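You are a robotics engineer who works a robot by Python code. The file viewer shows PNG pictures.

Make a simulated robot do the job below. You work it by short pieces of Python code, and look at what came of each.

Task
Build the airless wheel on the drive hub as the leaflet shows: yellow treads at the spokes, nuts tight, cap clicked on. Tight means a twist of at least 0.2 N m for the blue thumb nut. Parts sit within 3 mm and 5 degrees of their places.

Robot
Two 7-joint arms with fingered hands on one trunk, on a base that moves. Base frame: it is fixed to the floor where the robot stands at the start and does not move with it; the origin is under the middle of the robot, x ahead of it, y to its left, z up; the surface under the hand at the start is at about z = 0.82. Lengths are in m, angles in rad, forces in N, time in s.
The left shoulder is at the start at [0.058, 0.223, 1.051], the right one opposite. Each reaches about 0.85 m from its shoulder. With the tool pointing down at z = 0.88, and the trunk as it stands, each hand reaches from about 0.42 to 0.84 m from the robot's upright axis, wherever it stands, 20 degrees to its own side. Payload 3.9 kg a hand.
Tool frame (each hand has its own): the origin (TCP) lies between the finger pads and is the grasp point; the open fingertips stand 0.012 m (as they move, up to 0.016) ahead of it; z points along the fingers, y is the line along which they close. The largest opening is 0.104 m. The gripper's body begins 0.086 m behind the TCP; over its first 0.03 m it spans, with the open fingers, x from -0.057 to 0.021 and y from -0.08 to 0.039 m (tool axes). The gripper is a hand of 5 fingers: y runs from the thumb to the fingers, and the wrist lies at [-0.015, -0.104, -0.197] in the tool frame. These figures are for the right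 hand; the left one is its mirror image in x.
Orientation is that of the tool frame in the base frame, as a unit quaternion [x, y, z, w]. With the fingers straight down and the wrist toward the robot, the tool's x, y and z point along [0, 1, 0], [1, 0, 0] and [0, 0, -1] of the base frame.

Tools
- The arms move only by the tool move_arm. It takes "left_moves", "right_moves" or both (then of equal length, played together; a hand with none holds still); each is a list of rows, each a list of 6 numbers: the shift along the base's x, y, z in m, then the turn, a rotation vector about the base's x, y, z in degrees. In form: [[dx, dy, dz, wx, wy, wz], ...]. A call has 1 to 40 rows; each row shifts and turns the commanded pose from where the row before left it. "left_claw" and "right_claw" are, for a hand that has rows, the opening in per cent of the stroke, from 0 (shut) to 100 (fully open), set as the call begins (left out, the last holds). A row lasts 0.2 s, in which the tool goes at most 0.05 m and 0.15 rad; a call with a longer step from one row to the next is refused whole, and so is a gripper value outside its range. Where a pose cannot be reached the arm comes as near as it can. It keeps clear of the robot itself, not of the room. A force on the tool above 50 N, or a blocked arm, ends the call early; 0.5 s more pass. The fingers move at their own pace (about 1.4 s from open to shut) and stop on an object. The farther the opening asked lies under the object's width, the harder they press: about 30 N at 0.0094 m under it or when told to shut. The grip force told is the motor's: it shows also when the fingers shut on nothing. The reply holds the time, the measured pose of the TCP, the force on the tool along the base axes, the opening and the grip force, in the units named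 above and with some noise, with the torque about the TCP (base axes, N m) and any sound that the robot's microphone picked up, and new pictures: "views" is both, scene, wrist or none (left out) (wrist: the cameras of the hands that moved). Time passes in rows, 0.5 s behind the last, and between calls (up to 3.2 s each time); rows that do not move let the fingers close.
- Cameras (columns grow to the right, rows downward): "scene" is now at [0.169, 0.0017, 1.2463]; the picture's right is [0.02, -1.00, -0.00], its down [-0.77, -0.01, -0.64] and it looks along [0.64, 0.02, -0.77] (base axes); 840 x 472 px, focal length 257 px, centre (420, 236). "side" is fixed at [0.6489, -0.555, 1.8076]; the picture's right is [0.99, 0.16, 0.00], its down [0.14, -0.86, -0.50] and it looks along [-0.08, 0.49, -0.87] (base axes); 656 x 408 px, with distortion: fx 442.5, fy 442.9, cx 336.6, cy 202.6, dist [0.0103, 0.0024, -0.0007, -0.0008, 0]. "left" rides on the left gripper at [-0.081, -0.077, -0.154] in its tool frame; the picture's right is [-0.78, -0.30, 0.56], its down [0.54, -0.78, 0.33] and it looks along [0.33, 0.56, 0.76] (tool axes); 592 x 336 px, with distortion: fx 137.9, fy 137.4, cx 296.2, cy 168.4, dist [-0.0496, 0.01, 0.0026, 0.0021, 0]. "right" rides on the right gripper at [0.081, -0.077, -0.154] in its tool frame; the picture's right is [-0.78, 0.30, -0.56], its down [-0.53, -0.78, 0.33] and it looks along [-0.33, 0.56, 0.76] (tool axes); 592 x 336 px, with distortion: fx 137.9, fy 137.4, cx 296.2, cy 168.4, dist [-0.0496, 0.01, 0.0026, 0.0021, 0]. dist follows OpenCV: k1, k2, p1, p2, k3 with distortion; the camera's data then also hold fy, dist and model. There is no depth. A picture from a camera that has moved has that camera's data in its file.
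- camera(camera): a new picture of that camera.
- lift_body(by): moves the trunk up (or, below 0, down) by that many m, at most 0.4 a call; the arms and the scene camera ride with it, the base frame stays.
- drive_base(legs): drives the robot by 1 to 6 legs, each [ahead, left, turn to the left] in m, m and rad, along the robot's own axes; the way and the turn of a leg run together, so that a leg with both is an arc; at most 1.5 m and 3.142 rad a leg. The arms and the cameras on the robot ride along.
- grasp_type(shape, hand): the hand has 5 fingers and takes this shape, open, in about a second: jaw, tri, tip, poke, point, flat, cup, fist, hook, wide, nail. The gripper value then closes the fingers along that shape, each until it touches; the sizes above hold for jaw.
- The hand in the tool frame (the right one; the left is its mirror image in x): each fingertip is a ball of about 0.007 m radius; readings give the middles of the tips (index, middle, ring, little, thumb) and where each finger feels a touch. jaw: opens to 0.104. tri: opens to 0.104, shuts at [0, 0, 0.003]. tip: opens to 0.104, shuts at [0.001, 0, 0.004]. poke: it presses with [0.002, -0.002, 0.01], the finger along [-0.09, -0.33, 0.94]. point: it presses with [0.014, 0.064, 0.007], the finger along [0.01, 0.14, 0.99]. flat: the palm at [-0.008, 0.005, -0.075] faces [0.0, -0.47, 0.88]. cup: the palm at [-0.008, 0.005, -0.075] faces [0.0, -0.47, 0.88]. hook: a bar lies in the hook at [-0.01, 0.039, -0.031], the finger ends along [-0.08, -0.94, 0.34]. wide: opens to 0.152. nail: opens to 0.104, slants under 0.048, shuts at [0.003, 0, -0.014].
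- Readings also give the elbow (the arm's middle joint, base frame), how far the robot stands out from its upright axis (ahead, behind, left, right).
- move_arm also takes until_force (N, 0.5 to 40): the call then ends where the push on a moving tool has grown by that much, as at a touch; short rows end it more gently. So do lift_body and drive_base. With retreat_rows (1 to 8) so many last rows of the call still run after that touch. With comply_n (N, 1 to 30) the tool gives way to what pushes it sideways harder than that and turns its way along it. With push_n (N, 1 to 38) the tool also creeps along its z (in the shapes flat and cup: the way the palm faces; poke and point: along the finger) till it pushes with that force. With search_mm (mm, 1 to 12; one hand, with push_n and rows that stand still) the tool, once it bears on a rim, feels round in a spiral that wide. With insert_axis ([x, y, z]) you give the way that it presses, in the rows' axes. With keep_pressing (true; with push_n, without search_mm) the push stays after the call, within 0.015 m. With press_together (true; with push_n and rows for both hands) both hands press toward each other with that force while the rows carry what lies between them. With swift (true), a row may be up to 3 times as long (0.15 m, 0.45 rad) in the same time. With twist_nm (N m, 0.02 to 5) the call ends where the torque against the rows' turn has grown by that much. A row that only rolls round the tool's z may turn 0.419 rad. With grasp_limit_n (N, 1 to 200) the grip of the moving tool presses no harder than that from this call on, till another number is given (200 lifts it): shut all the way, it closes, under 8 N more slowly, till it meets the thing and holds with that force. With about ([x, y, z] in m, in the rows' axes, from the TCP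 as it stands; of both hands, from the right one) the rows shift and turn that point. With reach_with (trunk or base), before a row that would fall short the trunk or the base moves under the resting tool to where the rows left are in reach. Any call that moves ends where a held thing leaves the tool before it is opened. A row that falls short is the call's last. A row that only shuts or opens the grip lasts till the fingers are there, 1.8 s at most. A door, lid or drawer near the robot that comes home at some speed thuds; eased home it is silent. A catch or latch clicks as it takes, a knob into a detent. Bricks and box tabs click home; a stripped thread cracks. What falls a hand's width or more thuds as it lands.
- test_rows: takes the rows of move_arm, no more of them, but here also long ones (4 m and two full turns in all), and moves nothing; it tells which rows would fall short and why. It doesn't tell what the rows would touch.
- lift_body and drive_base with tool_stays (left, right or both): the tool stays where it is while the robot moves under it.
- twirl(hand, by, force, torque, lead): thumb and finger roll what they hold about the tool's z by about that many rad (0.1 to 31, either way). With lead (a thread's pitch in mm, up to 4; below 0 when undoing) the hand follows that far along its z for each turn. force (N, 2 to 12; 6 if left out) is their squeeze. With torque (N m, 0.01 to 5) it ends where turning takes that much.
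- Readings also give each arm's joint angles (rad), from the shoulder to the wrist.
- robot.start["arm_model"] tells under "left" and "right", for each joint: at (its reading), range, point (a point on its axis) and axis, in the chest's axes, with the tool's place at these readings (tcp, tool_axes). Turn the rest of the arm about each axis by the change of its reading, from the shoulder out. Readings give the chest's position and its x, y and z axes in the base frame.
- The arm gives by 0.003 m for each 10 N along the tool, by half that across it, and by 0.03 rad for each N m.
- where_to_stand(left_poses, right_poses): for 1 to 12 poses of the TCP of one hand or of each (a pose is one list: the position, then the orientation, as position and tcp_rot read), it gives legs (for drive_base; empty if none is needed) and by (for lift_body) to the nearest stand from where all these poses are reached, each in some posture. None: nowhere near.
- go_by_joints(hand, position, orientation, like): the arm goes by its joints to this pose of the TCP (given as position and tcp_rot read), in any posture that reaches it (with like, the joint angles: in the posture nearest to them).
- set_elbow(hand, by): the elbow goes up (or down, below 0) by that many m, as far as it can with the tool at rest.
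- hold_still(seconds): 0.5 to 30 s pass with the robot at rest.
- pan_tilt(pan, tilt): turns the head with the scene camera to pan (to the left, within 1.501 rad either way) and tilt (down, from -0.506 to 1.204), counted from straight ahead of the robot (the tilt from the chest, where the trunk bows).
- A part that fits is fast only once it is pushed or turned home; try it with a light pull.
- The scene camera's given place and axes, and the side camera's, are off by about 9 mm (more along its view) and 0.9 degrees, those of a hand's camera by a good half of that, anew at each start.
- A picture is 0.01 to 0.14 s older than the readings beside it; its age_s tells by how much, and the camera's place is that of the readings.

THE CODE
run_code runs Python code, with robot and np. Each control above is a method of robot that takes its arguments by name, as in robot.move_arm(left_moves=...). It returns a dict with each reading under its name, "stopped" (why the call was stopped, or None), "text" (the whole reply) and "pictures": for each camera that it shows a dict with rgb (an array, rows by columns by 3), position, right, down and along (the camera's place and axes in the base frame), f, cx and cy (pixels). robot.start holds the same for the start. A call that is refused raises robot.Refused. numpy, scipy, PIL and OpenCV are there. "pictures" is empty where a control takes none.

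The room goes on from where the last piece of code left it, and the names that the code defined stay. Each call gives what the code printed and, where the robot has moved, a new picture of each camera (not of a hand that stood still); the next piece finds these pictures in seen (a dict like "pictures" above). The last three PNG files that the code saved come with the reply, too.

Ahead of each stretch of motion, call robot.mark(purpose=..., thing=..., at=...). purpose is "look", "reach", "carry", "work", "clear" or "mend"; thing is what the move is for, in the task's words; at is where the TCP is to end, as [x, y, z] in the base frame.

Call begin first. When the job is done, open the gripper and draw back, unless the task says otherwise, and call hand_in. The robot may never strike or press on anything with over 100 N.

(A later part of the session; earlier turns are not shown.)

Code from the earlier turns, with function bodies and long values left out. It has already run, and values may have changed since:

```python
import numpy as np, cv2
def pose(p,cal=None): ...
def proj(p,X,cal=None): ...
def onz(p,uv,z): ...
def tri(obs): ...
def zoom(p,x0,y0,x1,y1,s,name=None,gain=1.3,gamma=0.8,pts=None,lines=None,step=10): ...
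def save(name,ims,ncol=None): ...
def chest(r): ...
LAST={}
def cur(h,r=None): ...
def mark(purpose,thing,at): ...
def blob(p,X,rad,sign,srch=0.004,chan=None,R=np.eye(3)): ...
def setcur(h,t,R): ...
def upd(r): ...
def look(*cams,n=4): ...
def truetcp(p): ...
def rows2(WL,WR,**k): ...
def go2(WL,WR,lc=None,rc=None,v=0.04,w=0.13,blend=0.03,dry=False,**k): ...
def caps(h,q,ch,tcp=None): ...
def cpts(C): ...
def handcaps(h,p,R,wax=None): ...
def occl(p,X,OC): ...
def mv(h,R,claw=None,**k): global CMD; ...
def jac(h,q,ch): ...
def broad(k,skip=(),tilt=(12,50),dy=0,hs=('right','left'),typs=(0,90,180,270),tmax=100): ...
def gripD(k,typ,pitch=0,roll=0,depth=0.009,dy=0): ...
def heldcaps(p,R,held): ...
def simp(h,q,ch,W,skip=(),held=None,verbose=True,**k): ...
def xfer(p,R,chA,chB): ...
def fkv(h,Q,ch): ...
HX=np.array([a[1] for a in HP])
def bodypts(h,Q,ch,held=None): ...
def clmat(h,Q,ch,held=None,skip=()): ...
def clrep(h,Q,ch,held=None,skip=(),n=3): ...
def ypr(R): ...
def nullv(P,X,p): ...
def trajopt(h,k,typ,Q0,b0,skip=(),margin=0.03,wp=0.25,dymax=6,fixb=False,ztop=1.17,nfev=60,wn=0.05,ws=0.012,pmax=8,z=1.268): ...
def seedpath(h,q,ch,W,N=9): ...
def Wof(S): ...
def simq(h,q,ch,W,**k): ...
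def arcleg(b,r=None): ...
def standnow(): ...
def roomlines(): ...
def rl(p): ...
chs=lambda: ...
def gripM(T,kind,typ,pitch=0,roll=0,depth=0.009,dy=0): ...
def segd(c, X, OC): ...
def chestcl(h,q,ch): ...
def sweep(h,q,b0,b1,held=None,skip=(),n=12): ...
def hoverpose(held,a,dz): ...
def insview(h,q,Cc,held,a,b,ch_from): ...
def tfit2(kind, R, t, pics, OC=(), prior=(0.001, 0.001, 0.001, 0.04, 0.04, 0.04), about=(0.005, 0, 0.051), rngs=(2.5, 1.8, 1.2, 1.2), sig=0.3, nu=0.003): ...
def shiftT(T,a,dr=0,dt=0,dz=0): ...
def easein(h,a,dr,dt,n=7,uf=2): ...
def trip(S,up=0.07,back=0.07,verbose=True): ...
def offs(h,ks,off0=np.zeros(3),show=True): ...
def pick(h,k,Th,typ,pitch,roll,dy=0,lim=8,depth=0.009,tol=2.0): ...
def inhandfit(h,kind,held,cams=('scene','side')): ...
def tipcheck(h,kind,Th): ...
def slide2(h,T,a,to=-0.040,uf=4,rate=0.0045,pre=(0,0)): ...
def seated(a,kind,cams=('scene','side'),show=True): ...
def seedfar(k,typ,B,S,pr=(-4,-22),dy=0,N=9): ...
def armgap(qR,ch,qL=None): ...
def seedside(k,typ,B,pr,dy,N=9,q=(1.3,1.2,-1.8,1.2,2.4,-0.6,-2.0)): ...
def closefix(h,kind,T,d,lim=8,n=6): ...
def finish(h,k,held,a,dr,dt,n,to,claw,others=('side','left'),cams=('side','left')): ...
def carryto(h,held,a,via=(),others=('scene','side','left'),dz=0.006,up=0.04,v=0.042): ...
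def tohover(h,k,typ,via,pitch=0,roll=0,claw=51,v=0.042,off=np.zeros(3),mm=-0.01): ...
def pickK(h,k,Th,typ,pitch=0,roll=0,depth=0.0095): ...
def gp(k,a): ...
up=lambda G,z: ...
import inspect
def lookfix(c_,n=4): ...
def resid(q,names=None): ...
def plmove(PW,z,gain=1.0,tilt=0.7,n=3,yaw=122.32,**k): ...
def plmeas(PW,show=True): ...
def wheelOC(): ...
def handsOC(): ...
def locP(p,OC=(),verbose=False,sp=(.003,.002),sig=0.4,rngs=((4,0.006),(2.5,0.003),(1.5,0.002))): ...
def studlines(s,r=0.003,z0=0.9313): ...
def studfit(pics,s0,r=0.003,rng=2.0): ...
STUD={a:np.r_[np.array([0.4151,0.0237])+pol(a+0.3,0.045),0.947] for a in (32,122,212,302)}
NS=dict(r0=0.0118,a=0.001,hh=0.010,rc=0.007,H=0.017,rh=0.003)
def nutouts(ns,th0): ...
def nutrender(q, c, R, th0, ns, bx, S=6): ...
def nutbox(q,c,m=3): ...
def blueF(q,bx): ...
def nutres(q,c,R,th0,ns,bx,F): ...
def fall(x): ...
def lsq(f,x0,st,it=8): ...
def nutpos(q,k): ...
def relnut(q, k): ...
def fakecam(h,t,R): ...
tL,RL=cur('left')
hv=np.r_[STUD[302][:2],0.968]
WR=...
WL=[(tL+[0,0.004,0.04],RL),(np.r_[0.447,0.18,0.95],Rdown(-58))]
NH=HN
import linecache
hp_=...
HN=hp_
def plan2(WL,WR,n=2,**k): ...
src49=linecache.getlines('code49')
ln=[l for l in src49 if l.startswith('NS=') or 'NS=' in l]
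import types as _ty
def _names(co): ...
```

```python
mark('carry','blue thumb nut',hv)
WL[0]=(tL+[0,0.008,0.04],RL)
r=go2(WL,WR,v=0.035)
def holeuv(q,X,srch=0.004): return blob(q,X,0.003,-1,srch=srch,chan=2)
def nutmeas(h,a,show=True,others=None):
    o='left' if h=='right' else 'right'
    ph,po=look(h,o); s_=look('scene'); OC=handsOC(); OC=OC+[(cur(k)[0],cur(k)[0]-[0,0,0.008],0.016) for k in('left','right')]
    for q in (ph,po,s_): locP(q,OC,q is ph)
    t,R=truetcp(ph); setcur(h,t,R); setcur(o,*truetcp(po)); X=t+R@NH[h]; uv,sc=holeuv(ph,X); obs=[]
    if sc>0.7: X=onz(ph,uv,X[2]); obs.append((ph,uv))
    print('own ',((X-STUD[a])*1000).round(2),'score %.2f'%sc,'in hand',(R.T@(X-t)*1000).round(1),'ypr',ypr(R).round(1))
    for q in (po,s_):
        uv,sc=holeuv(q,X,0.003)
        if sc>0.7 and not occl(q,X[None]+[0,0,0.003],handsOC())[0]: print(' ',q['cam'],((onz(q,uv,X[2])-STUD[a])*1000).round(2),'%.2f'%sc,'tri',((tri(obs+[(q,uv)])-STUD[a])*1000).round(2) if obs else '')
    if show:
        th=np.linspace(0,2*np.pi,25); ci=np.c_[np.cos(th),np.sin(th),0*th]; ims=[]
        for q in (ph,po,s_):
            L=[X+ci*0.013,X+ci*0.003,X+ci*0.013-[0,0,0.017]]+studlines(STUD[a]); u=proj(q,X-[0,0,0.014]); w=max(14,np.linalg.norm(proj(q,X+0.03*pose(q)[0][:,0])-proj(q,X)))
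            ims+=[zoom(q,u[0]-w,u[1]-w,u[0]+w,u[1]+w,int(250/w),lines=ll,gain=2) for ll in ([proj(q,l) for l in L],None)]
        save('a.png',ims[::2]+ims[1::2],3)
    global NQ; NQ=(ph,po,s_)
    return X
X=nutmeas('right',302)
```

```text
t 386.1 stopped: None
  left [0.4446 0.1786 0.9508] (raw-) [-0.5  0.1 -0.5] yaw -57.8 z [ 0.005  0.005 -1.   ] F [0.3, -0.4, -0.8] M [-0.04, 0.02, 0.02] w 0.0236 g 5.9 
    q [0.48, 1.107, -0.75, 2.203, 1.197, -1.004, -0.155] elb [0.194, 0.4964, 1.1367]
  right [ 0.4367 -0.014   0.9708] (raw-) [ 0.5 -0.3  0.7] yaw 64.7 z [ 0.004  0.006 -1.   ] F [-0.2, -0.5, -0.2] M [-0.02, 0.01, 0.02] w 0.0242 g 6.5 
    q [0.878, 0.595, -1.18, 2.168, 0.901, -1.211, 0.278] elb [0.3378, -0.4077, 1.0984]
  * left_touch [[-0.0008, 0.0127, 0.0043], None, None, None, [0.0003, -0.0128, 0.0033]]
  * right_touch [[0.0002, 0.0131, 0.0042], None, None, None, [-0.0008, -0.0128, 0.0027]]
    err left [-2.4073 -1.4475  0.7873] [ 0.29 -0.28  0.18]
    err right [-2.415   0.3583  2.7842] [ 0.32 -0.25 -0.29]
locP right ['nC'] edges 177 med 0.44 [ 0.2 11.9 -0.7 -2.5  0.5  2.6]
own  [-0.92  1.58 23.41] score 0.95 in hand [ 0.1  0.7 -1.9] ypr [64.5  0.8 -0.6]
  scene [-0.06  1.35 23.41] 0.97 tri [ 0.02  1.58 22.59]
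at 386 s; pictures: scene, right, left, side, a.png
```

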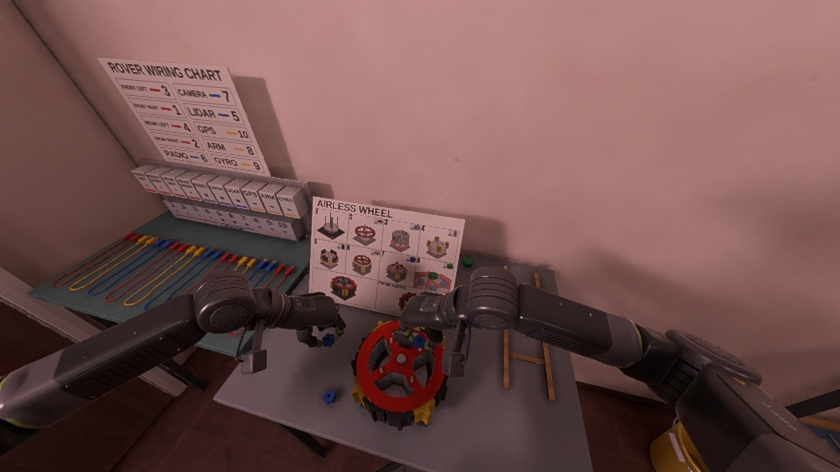

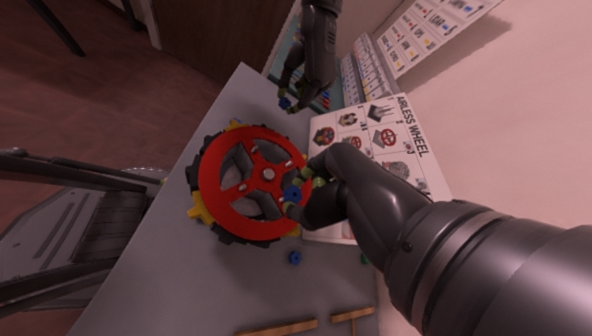

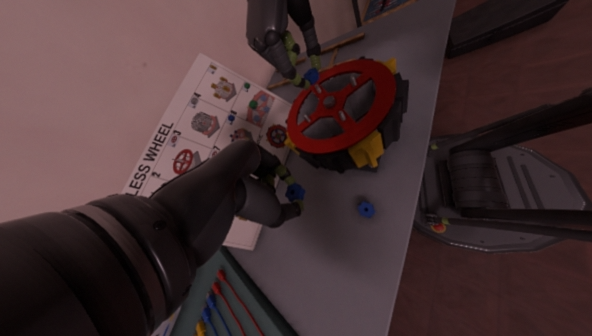

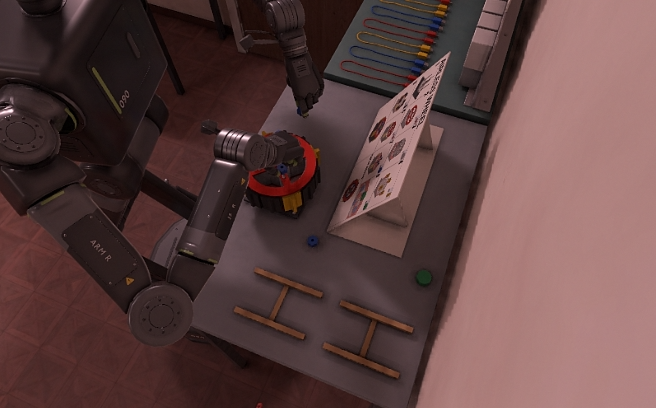

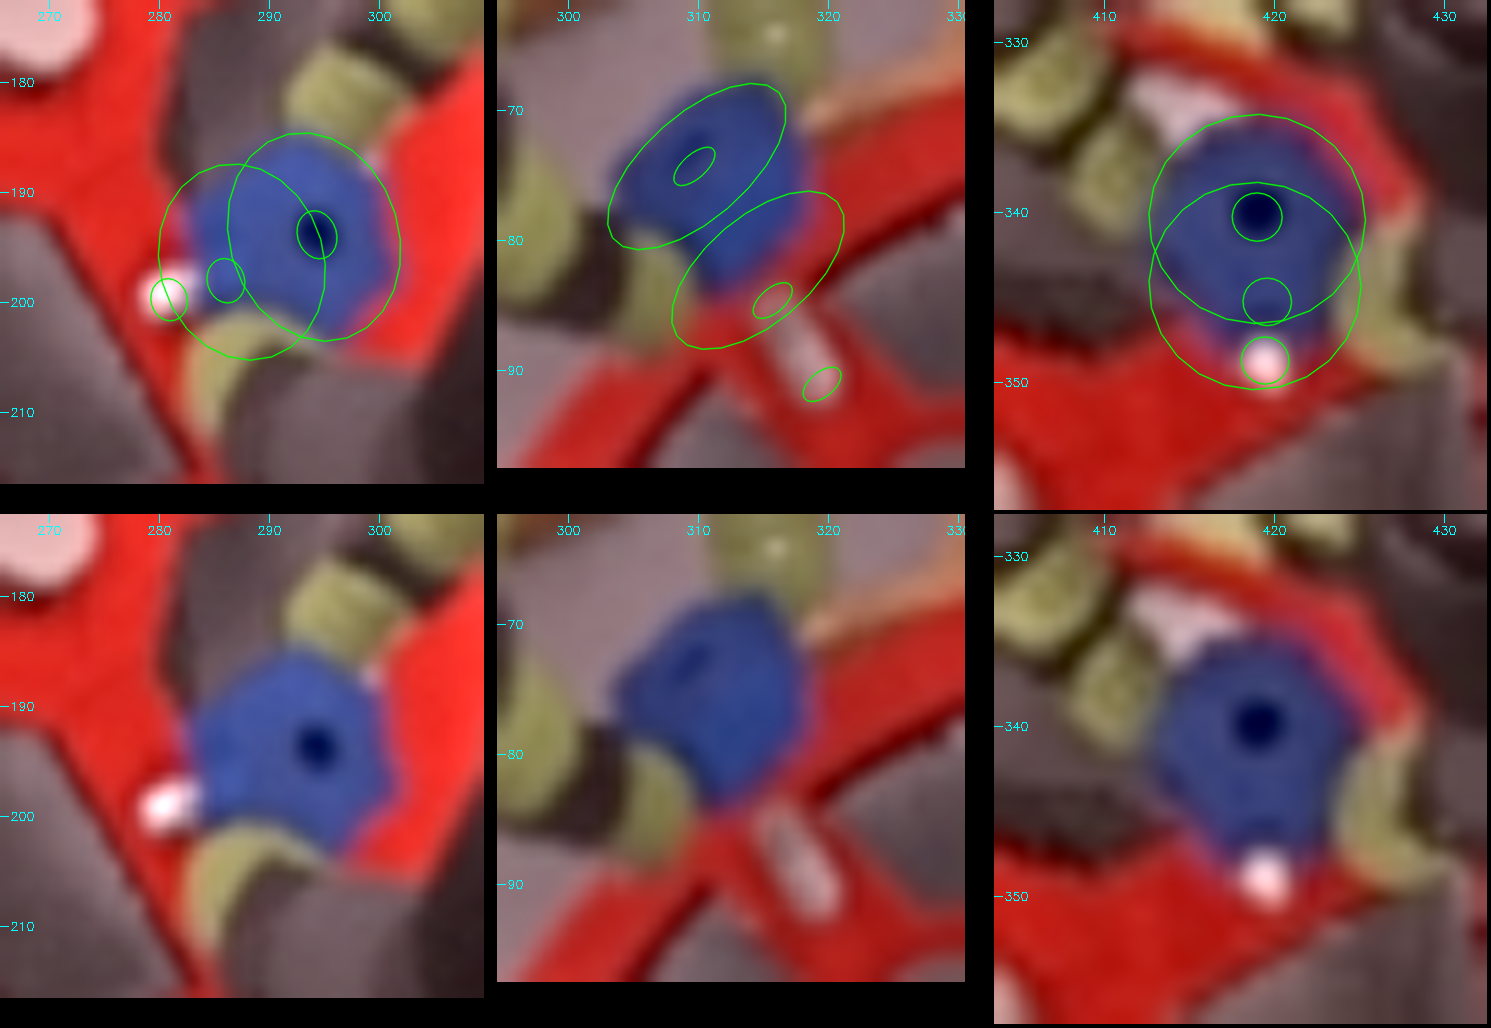

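```python
mark('carry','blue thumb nut',np.r_[STUD[302][:2],0.964])
r=mv('right',[[0.0001,-0.0006,-0.002,0,0,0]]*2,until_force=2)
X=nutmeas('right',302)
```

```text
t 386.8 stopped: None
  right [ 0.437  -0.0161  0.9647] (raw-) [ 1.6 -1.   0.2] yaw 64.8 z [ 0.003  0.003 -1.   ] F [-0.3, -0.4, 0.3] M [0.02, -0.02, 0.0] w 0.0226 g 5.5 
    q [0.867, 0.6, -1.183, 2.164, 0.894, -1.201, 0.271] elb [0.3346, -0.4041, 1.0954]
  * right_touch [[-0.0006, 0.0144, 0.0047], None, None, None, [0.0006, -0.0113, 0.0027]]
locP right ['nC'] edges 174 med 0.46 [ 0.8 15.5  0.1 -3.1 -0.4  1.7]
own  [-1.73 -0.21 18.39] score 0.96 in hand [ 0.4  0.4 -1.9] ypr [64.5  0.8 -0.7]
  left [ 0.02 -2.87 18.39] 0.79 tri [-1.76 -0.37 19.56]
  scene [-0.85 -0.18 18.39] 0.96 tri [-0.33 -0.   16.81]
at 387 s; pictures: scene, right, side, a.png
```

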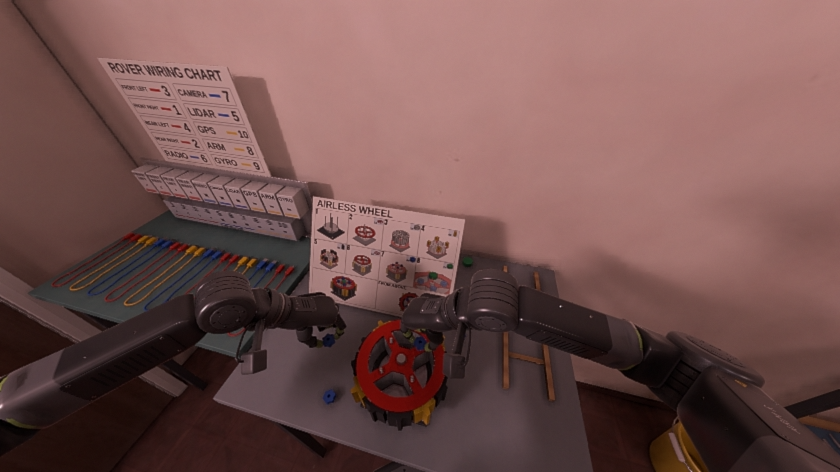

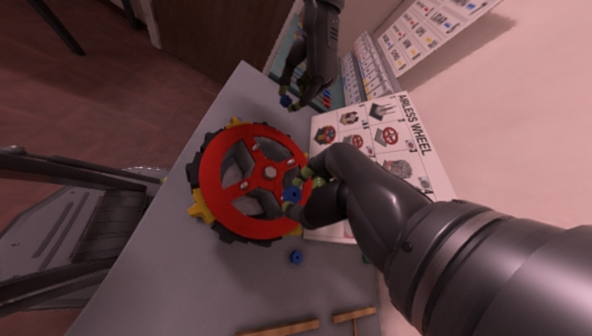

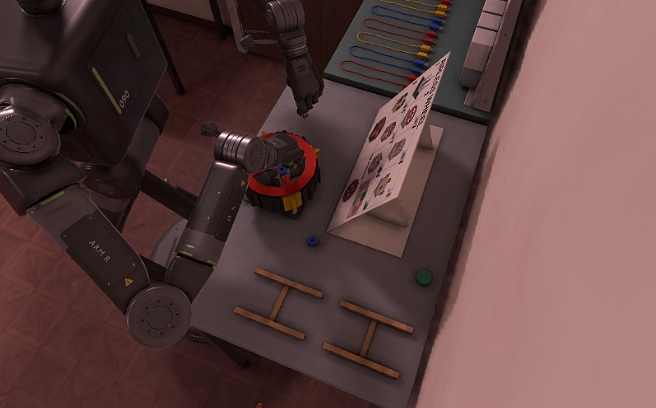

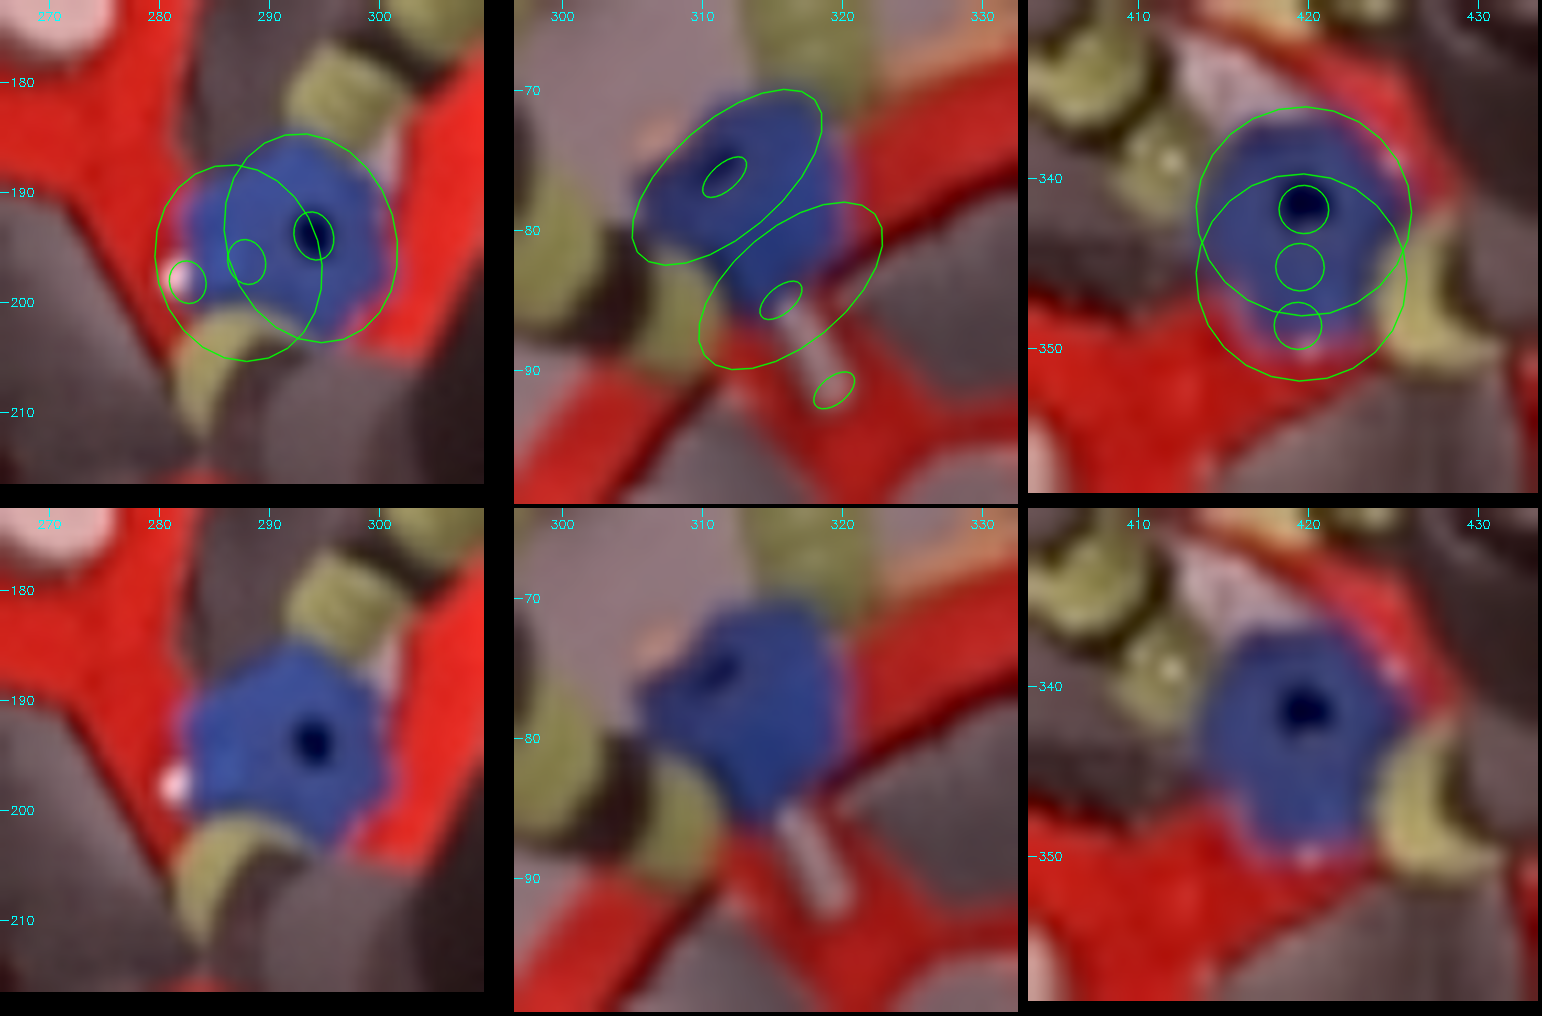

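```python
mark('work','blue thumb nut',np.r_[STUD[302][:2],0.956])
r=mv('right',[[0.0008,0.0001,0,0,0,0]]+[[0,0,-0.001,0,0,0]]*12,until_force=2.5)
X=nutmeas('right',302)
```

```text
t 389.9 stopped: None
  right [ 0.4382 -0.0157  0.9512] (raw-) [ 0.3 -0.4  1.2] yaw 64.7 z [ 0.003  0.003 -1.   ] F [0.2, 1.1, 0.8] M [0.0, 0.0, 0.0] w 0.0241 g 4.3 
    q [0.843, 0.602, -1.196, 2.145, 0.869, -1.173, 0.257] elb [0.3305, -0.4032, 1.0899]
  * right_touch [[-0.0004, 0.0137, 0.0041], None, None, None, [-0.0015, -0.0126, 0.0032]]
locP right ['nC'] edges 171 med 0.55 [ 1.7 15.1  0.9 -3.  -0.3  1.2]
own  [ 0.35 -0.58  5.27] score 0.96 in hand [-1.   0.1 -1.9] ypr [64.4  0.8 -0.7]
  left [ 1.33 -3.25  5.27] 0.91 tri [-0.18 -0.84  6.67]
  scene [ 0.26 -0.22  5.27] 0.96 tri [ 0.74 -0.32  4.54]
at 390 s; pictures: scene, right, side, a.png
```

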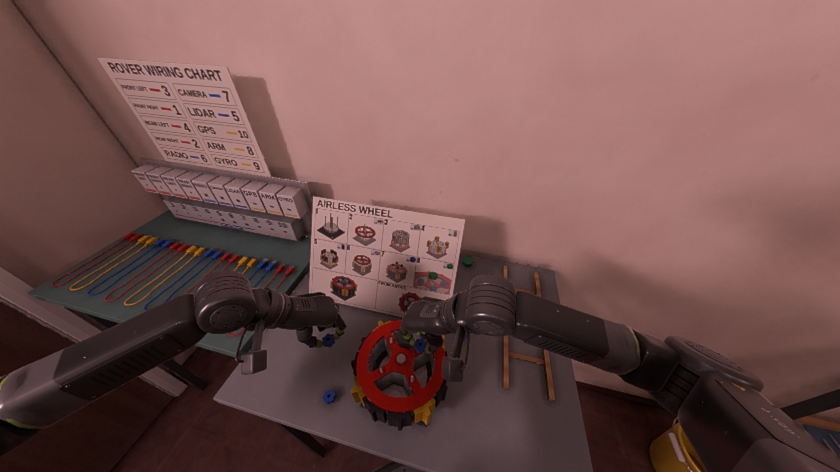

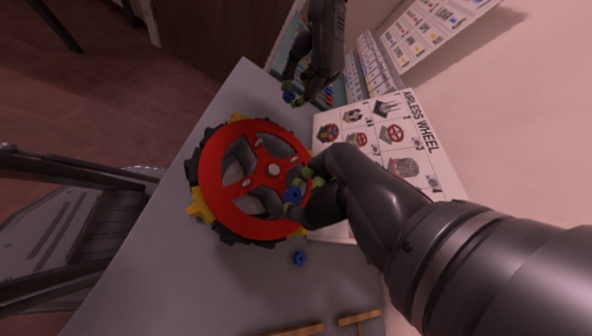

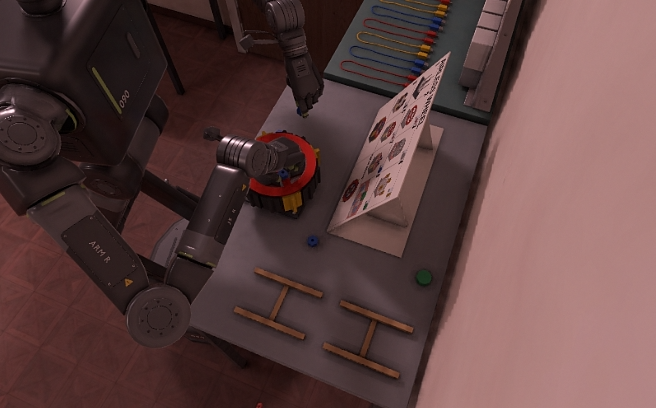

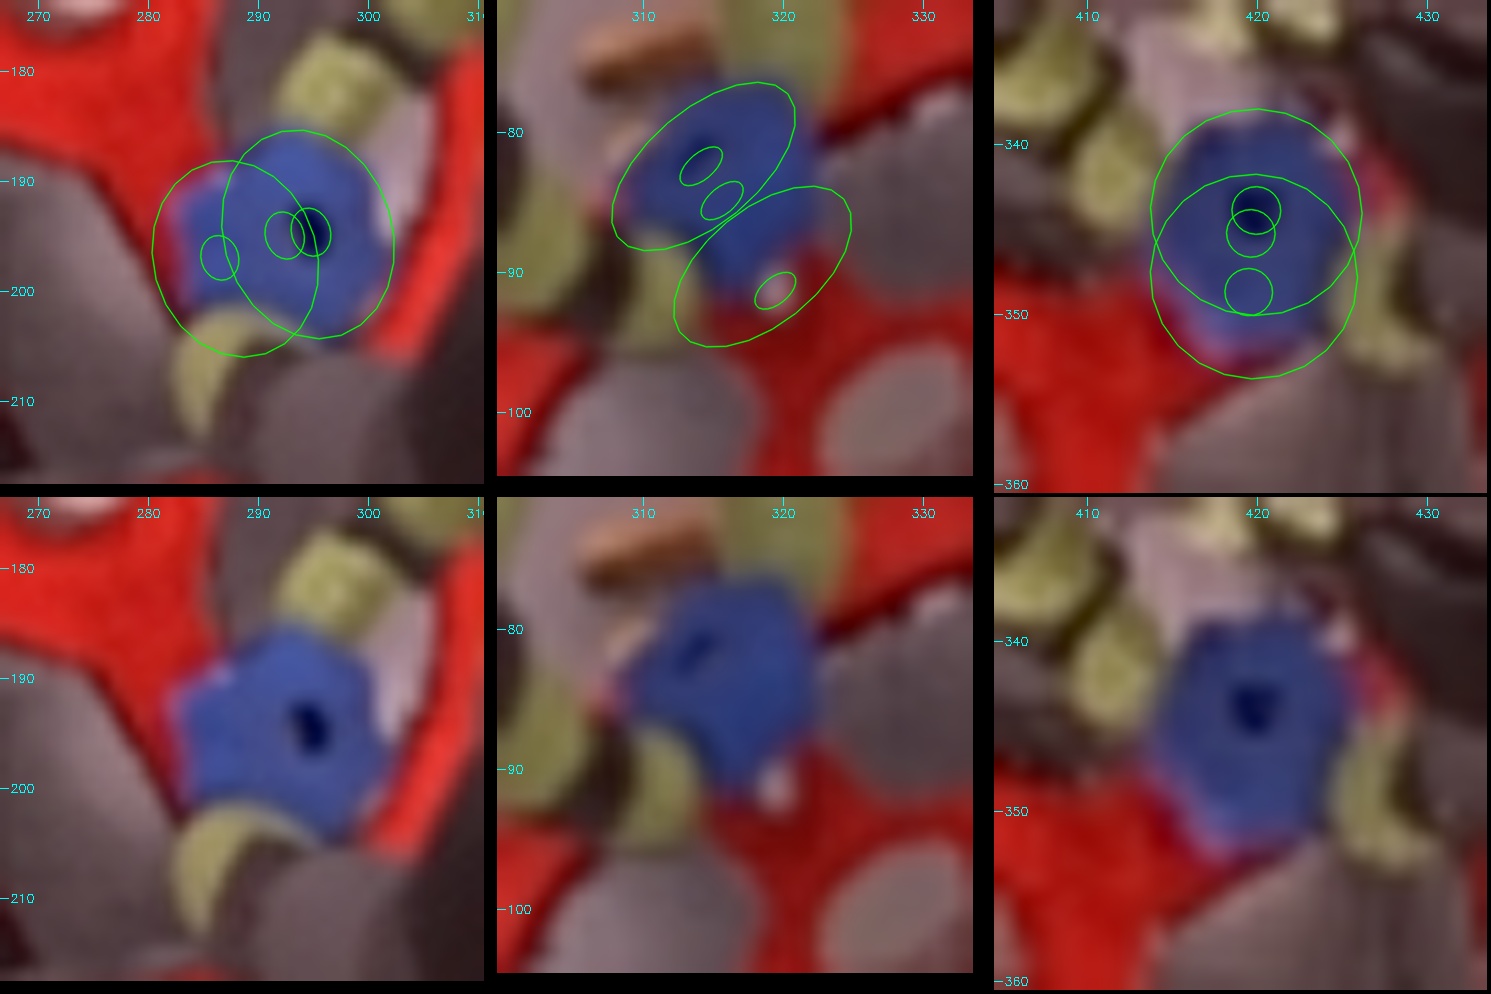

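```python
mark('work','blue thumb nut',np.r_[STUD[302][:2],0.947])
r=mv('right',[[-0.0002,0.0002,-0.0007,0,0,0]]+[[0,0,-0.0007,0,0,0]]*8,until_force=2.5)
X=nutmeas('right',302)
```

```text
t 391.8 stopped: stopped in row 7 (right hand): the force on the tool changed by as much as was asked; the commanded pose now lies on the row's line, as far along as the tool got
  right [ 0.439  -0.0161  0.9486] (raw-) [ 0.7 -1.6  0.8] yaw 64.7 z [ 0.003  0.005 -1.   ] F [-1.4, 1.7, -0.9] M [0.02, -0.03, 0.0] w 0.0225 g 6.0 
    q [0.841, 0.602, -1.197, 2.138, 0.867, -1.168, 0.251] elb [0.3289, -0.4062, 1.088]
  * right_touch [[0.0002, 0.0144, 0.0031], None, None, None, [-0.0013, -0.0119, 0.0031]]
locP right ['nC'] edges 172 med 0.53 [ 0.8 13.7  0.1 -2.5 -0.9  1.2]
own  [-0.05  0.21  2.99] score 0.95 in hand [ 0.6  0.3 -1.9] ypr [64.4  0.8 -0.6]
  left [ 1.46 -1.42  2.99] 0.89 tri [0.18 0.13 3.72]
  scene [ 2.01 -0.01  2.99] 0.73 tri [2.75 0.46 0.07]
at 392 s; pictures: scene, side, a.png
```

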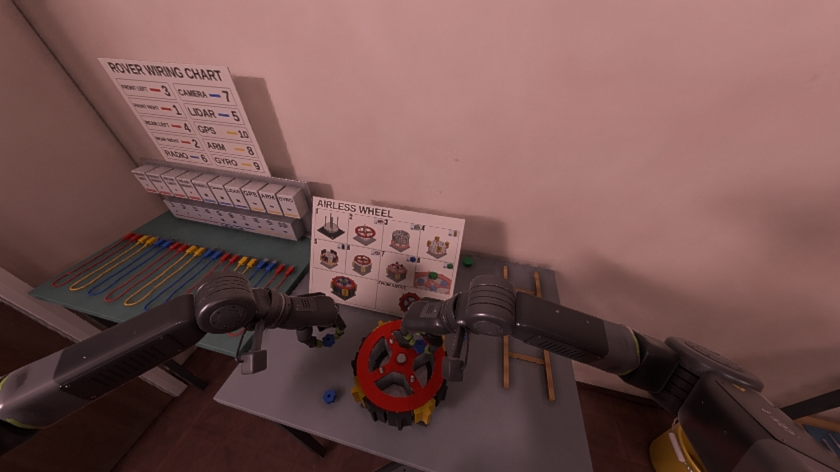

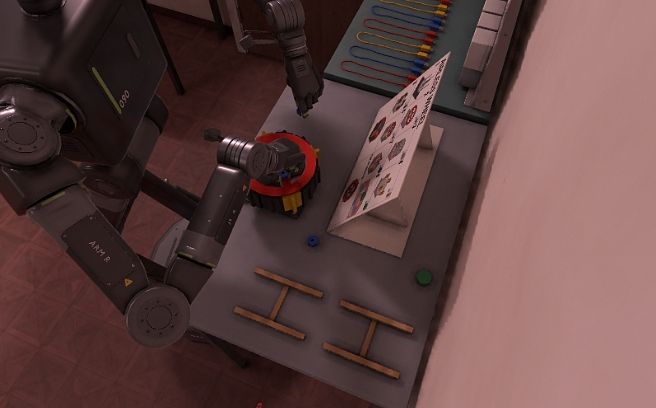

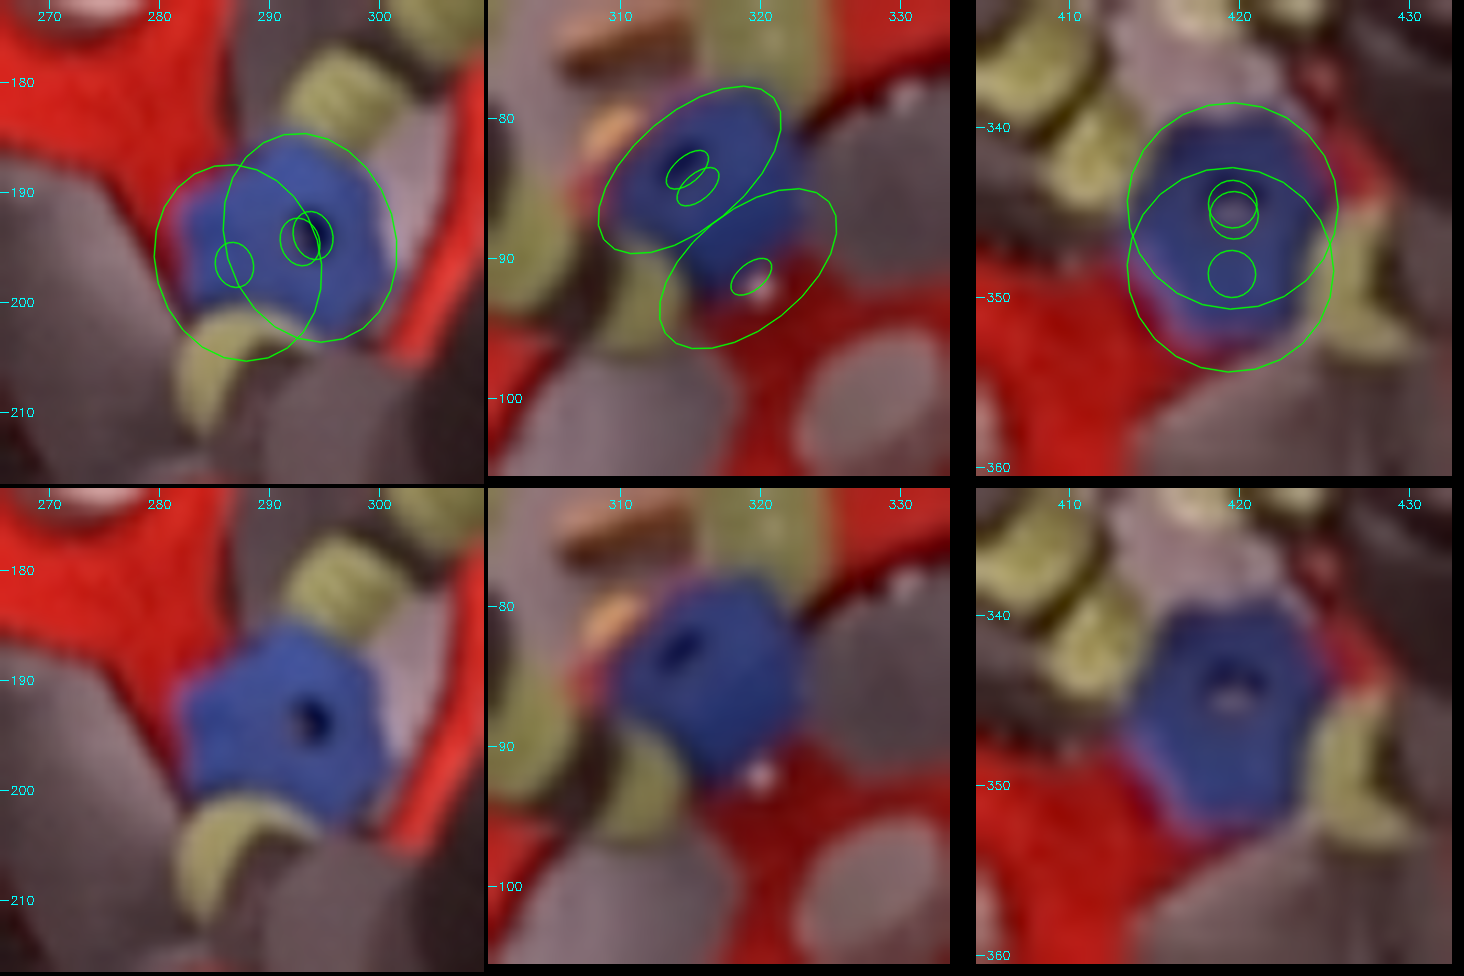

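```python
r=mv('right',[[0]*6]*5,push_n=3,comply_n=1); print(r['text'])
X=nutmeas('right',302)
```

```text
t 393.1 stopped: None
  right [ 0.438  -0.0155  0.9475] (raw-) [ 0.1 -1.   0.7] yaw 64.7 z [ 0.007  0.005 -1.   ] F [-0.9, 1.5, 2.9] M [0.01, -0.03, -0.01] w 0.0221 g 5.7 
    q [0.836, 0.602, -1.199, 2.14, 0.859, -1.164, 0.253] elb [0.3302, -0.4093, 1.0864]
  * right_mean force [-1.42, 1.05, 2.71]
  * right_touch [[-0.0004, 0.0144, 0.0041], None, None, None, [-0.0007, -0.0121, 0.0032]]
t: 393.1
left_position: [0.444, 0.1797, 0.9495]
left_tcp_rot: [0.961, 0.277, 0.003, -0.001]
left_contact_force: [-0.1, 1.1, 0.1]
left_mean force: [0.19, -0.19, 0.01]
left_moment: [0.02, -0.01, 0.01]
left_gripper_width: 0.0236
left_grip_force: 5.4
left_shape: tip
left_fingertips: [[-0.001, 0.0183, 0.0041], [0.0081, -0.0021, -0.0588], [0.0249, -0.0056, -0.066], [0.0366, -0.0059, -0.0701], [-0.0002, -0.0185, 0.0029]]
left_touch: [[-0.0014, 0.0132, 0.0045], -, -, -, [0.001, -0.0116, 0.0025]]
left_joint angles: [0.478, 1.107, -0.75, 2.204, 1.197, -1.002, -0.154]
left_elbow: [0.194, 0.4964, 1.1367]
right_position: [0.4381, -0.0165, 0.9482]
right_tcp_rot: [0.219, 0.976, 0.003, 0.002]
right_contact_force: [-0.9, 1.5, 2.9]
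right_mean force: [-1.42, 1.05, 2.71]
right_moment: [0.01, -0.03, -0.01]
right_gripper_width: 0.0221
right_grip_force: 5.7
right_shape: tip
right_fingertips: [[0.0007, 0.018, 0.0044], [-0.008, -0.003, -0.0582], [-0.025, -0.0036, -0.0651], [-0.037, -0.0044, -0.0698], [0.0, -0.0179, 0.0028]]
right_touch: [[-0.0004, 0.0144, 0.0041], -, -, -, [-0.0007, -0.0121, 0.0032]]
right_joint angles: [0.836, 0.602, -1.199, 2.14, 0.859, -1.164, 0.253]
right_elbow: [0.3302, -0.4093, 1.0864]
right joints allow a turn about the tool's z of: [1.222, -3.491]
trunk travel left (down, up): [-0.384, 0.007]
robot x, y, heading: [0.0989, -0.0164, 0.01]
stands out: [0.408, 0.307, 0.588, 0.464]
chest position: [0.0725, -0.0139, 1.2696]
chest axes: [[1.0, 0.01, -0.0006], [-0.01, 0.9999, -0.001], [0.0006, 0.001, 1.0]]
head pan, tilt: [0.021, 0.712]
locP right ['nC'] edges 171 med 0.52 [ 1.2 12.4  1.  -1.9 -0.7  1.1]
own  [0.94 0.69 2.08] score 0.95 in hand [-0.9  1.1 -1.9] ypr [64.5  0.9 -0.7]
  scene [ 2.43 -0.35  2.08] 0.71 tri [1.71 0.2  2.09]
at 393 s; pictures: scene, side, a.png
```

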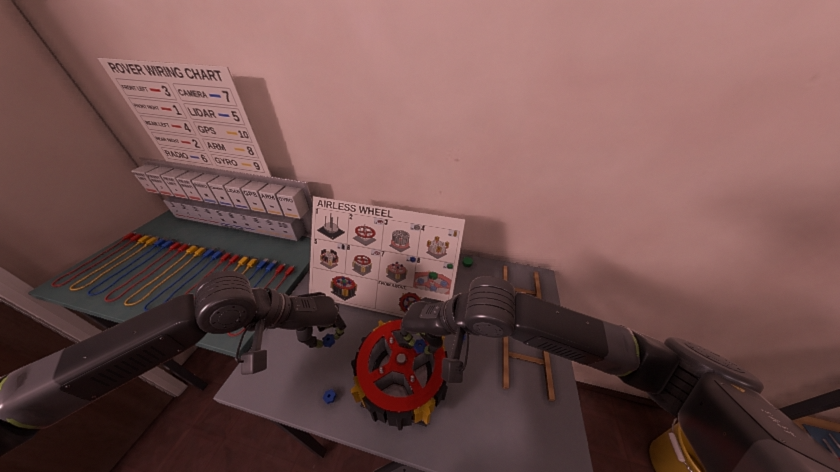

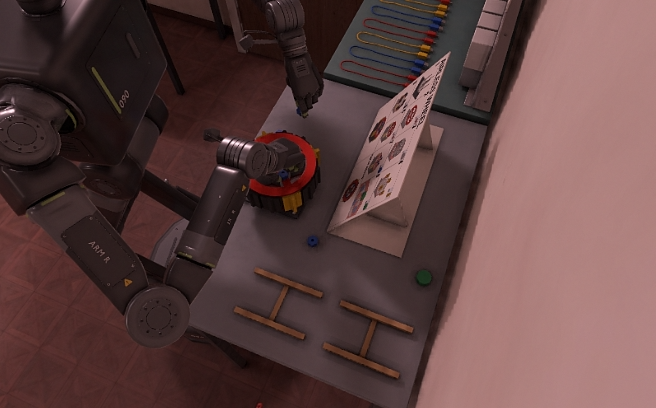

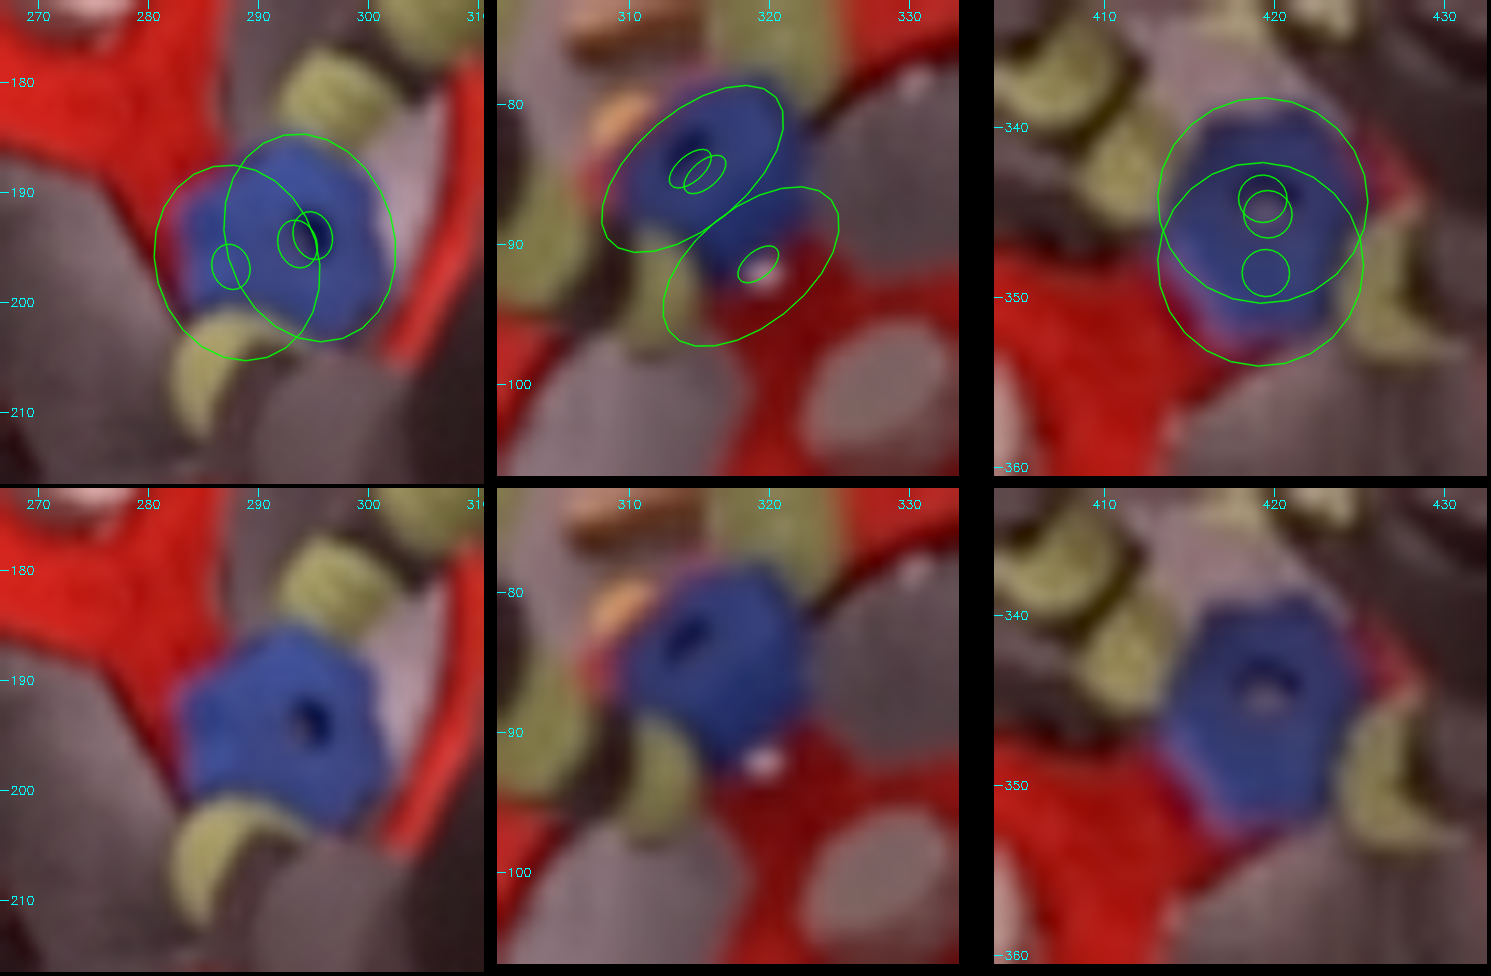

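```python
mark('work','blue thumb nut',np.r_[STUD[302][:2],0.946])
r=upd(robot.twirl(hand='right',by=18.8,force=6,torque=0.3,lead=1.0)); print('\n'.join(l for l in r['text'].split('\n') if not l.startswith('left')))
X=nutmeas('right',302)
```

```text
t: 444.6
right_position: [0.4392, -0.0168, 0.9443]
right_tcp_rot: [0.219, 0.976, 0.002, 0.0]
right_contact_force: [1.1, 0.0, 0.6]
right_moment: [-0.02, -0.01, 0.0]
right_gripper_width: 0.0275
right_grip_force: 0.0
right_shape: tip
right_fingertips: [[0.0077, 0.021, 0.004], [-0.0079, -0.0027, -0.0516], [-0.0246, -0.0052, -0.0586], [-0.0364, -0.0067, -0.0647], [-0.0084, -0.0196, 0.0023]]
right_joint angles: [0.829, 0.604, -1.204, 2.135, 0.855, -1.157, 0.248]
right_elbow: [0.33, -0.4088, 1.086]
trunk travel left (down, up): [-0.384, 0.007]
robot x, y, heading: [0.099, -0.0164, 0.01]
stands out: [0.409, 0.307, 0.588, 0.465]
chest position: [0.073, -0.014, 1.2696]
chest axes: [[0.9999, 0.01, -0.001], [-0.01, 0.9999, -0.0008], [0.0009, 0.0008, 1.0]]
head pan, tilt: [0.021, 0.712]
fingers rolled: 18.797
strokes: 26
locP right ['nC'] edges 164 med 0.62 [ 1.2 13.6  0.5 -2.6 -0.8  1.3]
own  [-0.15 -0.1  -2.16] score 0.00 in hand [ 0.2  0.5 -1.9] ypr [64.5  0.8 -0.6]
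at 445 s; pictures: scene, right, left, side, a.png
```

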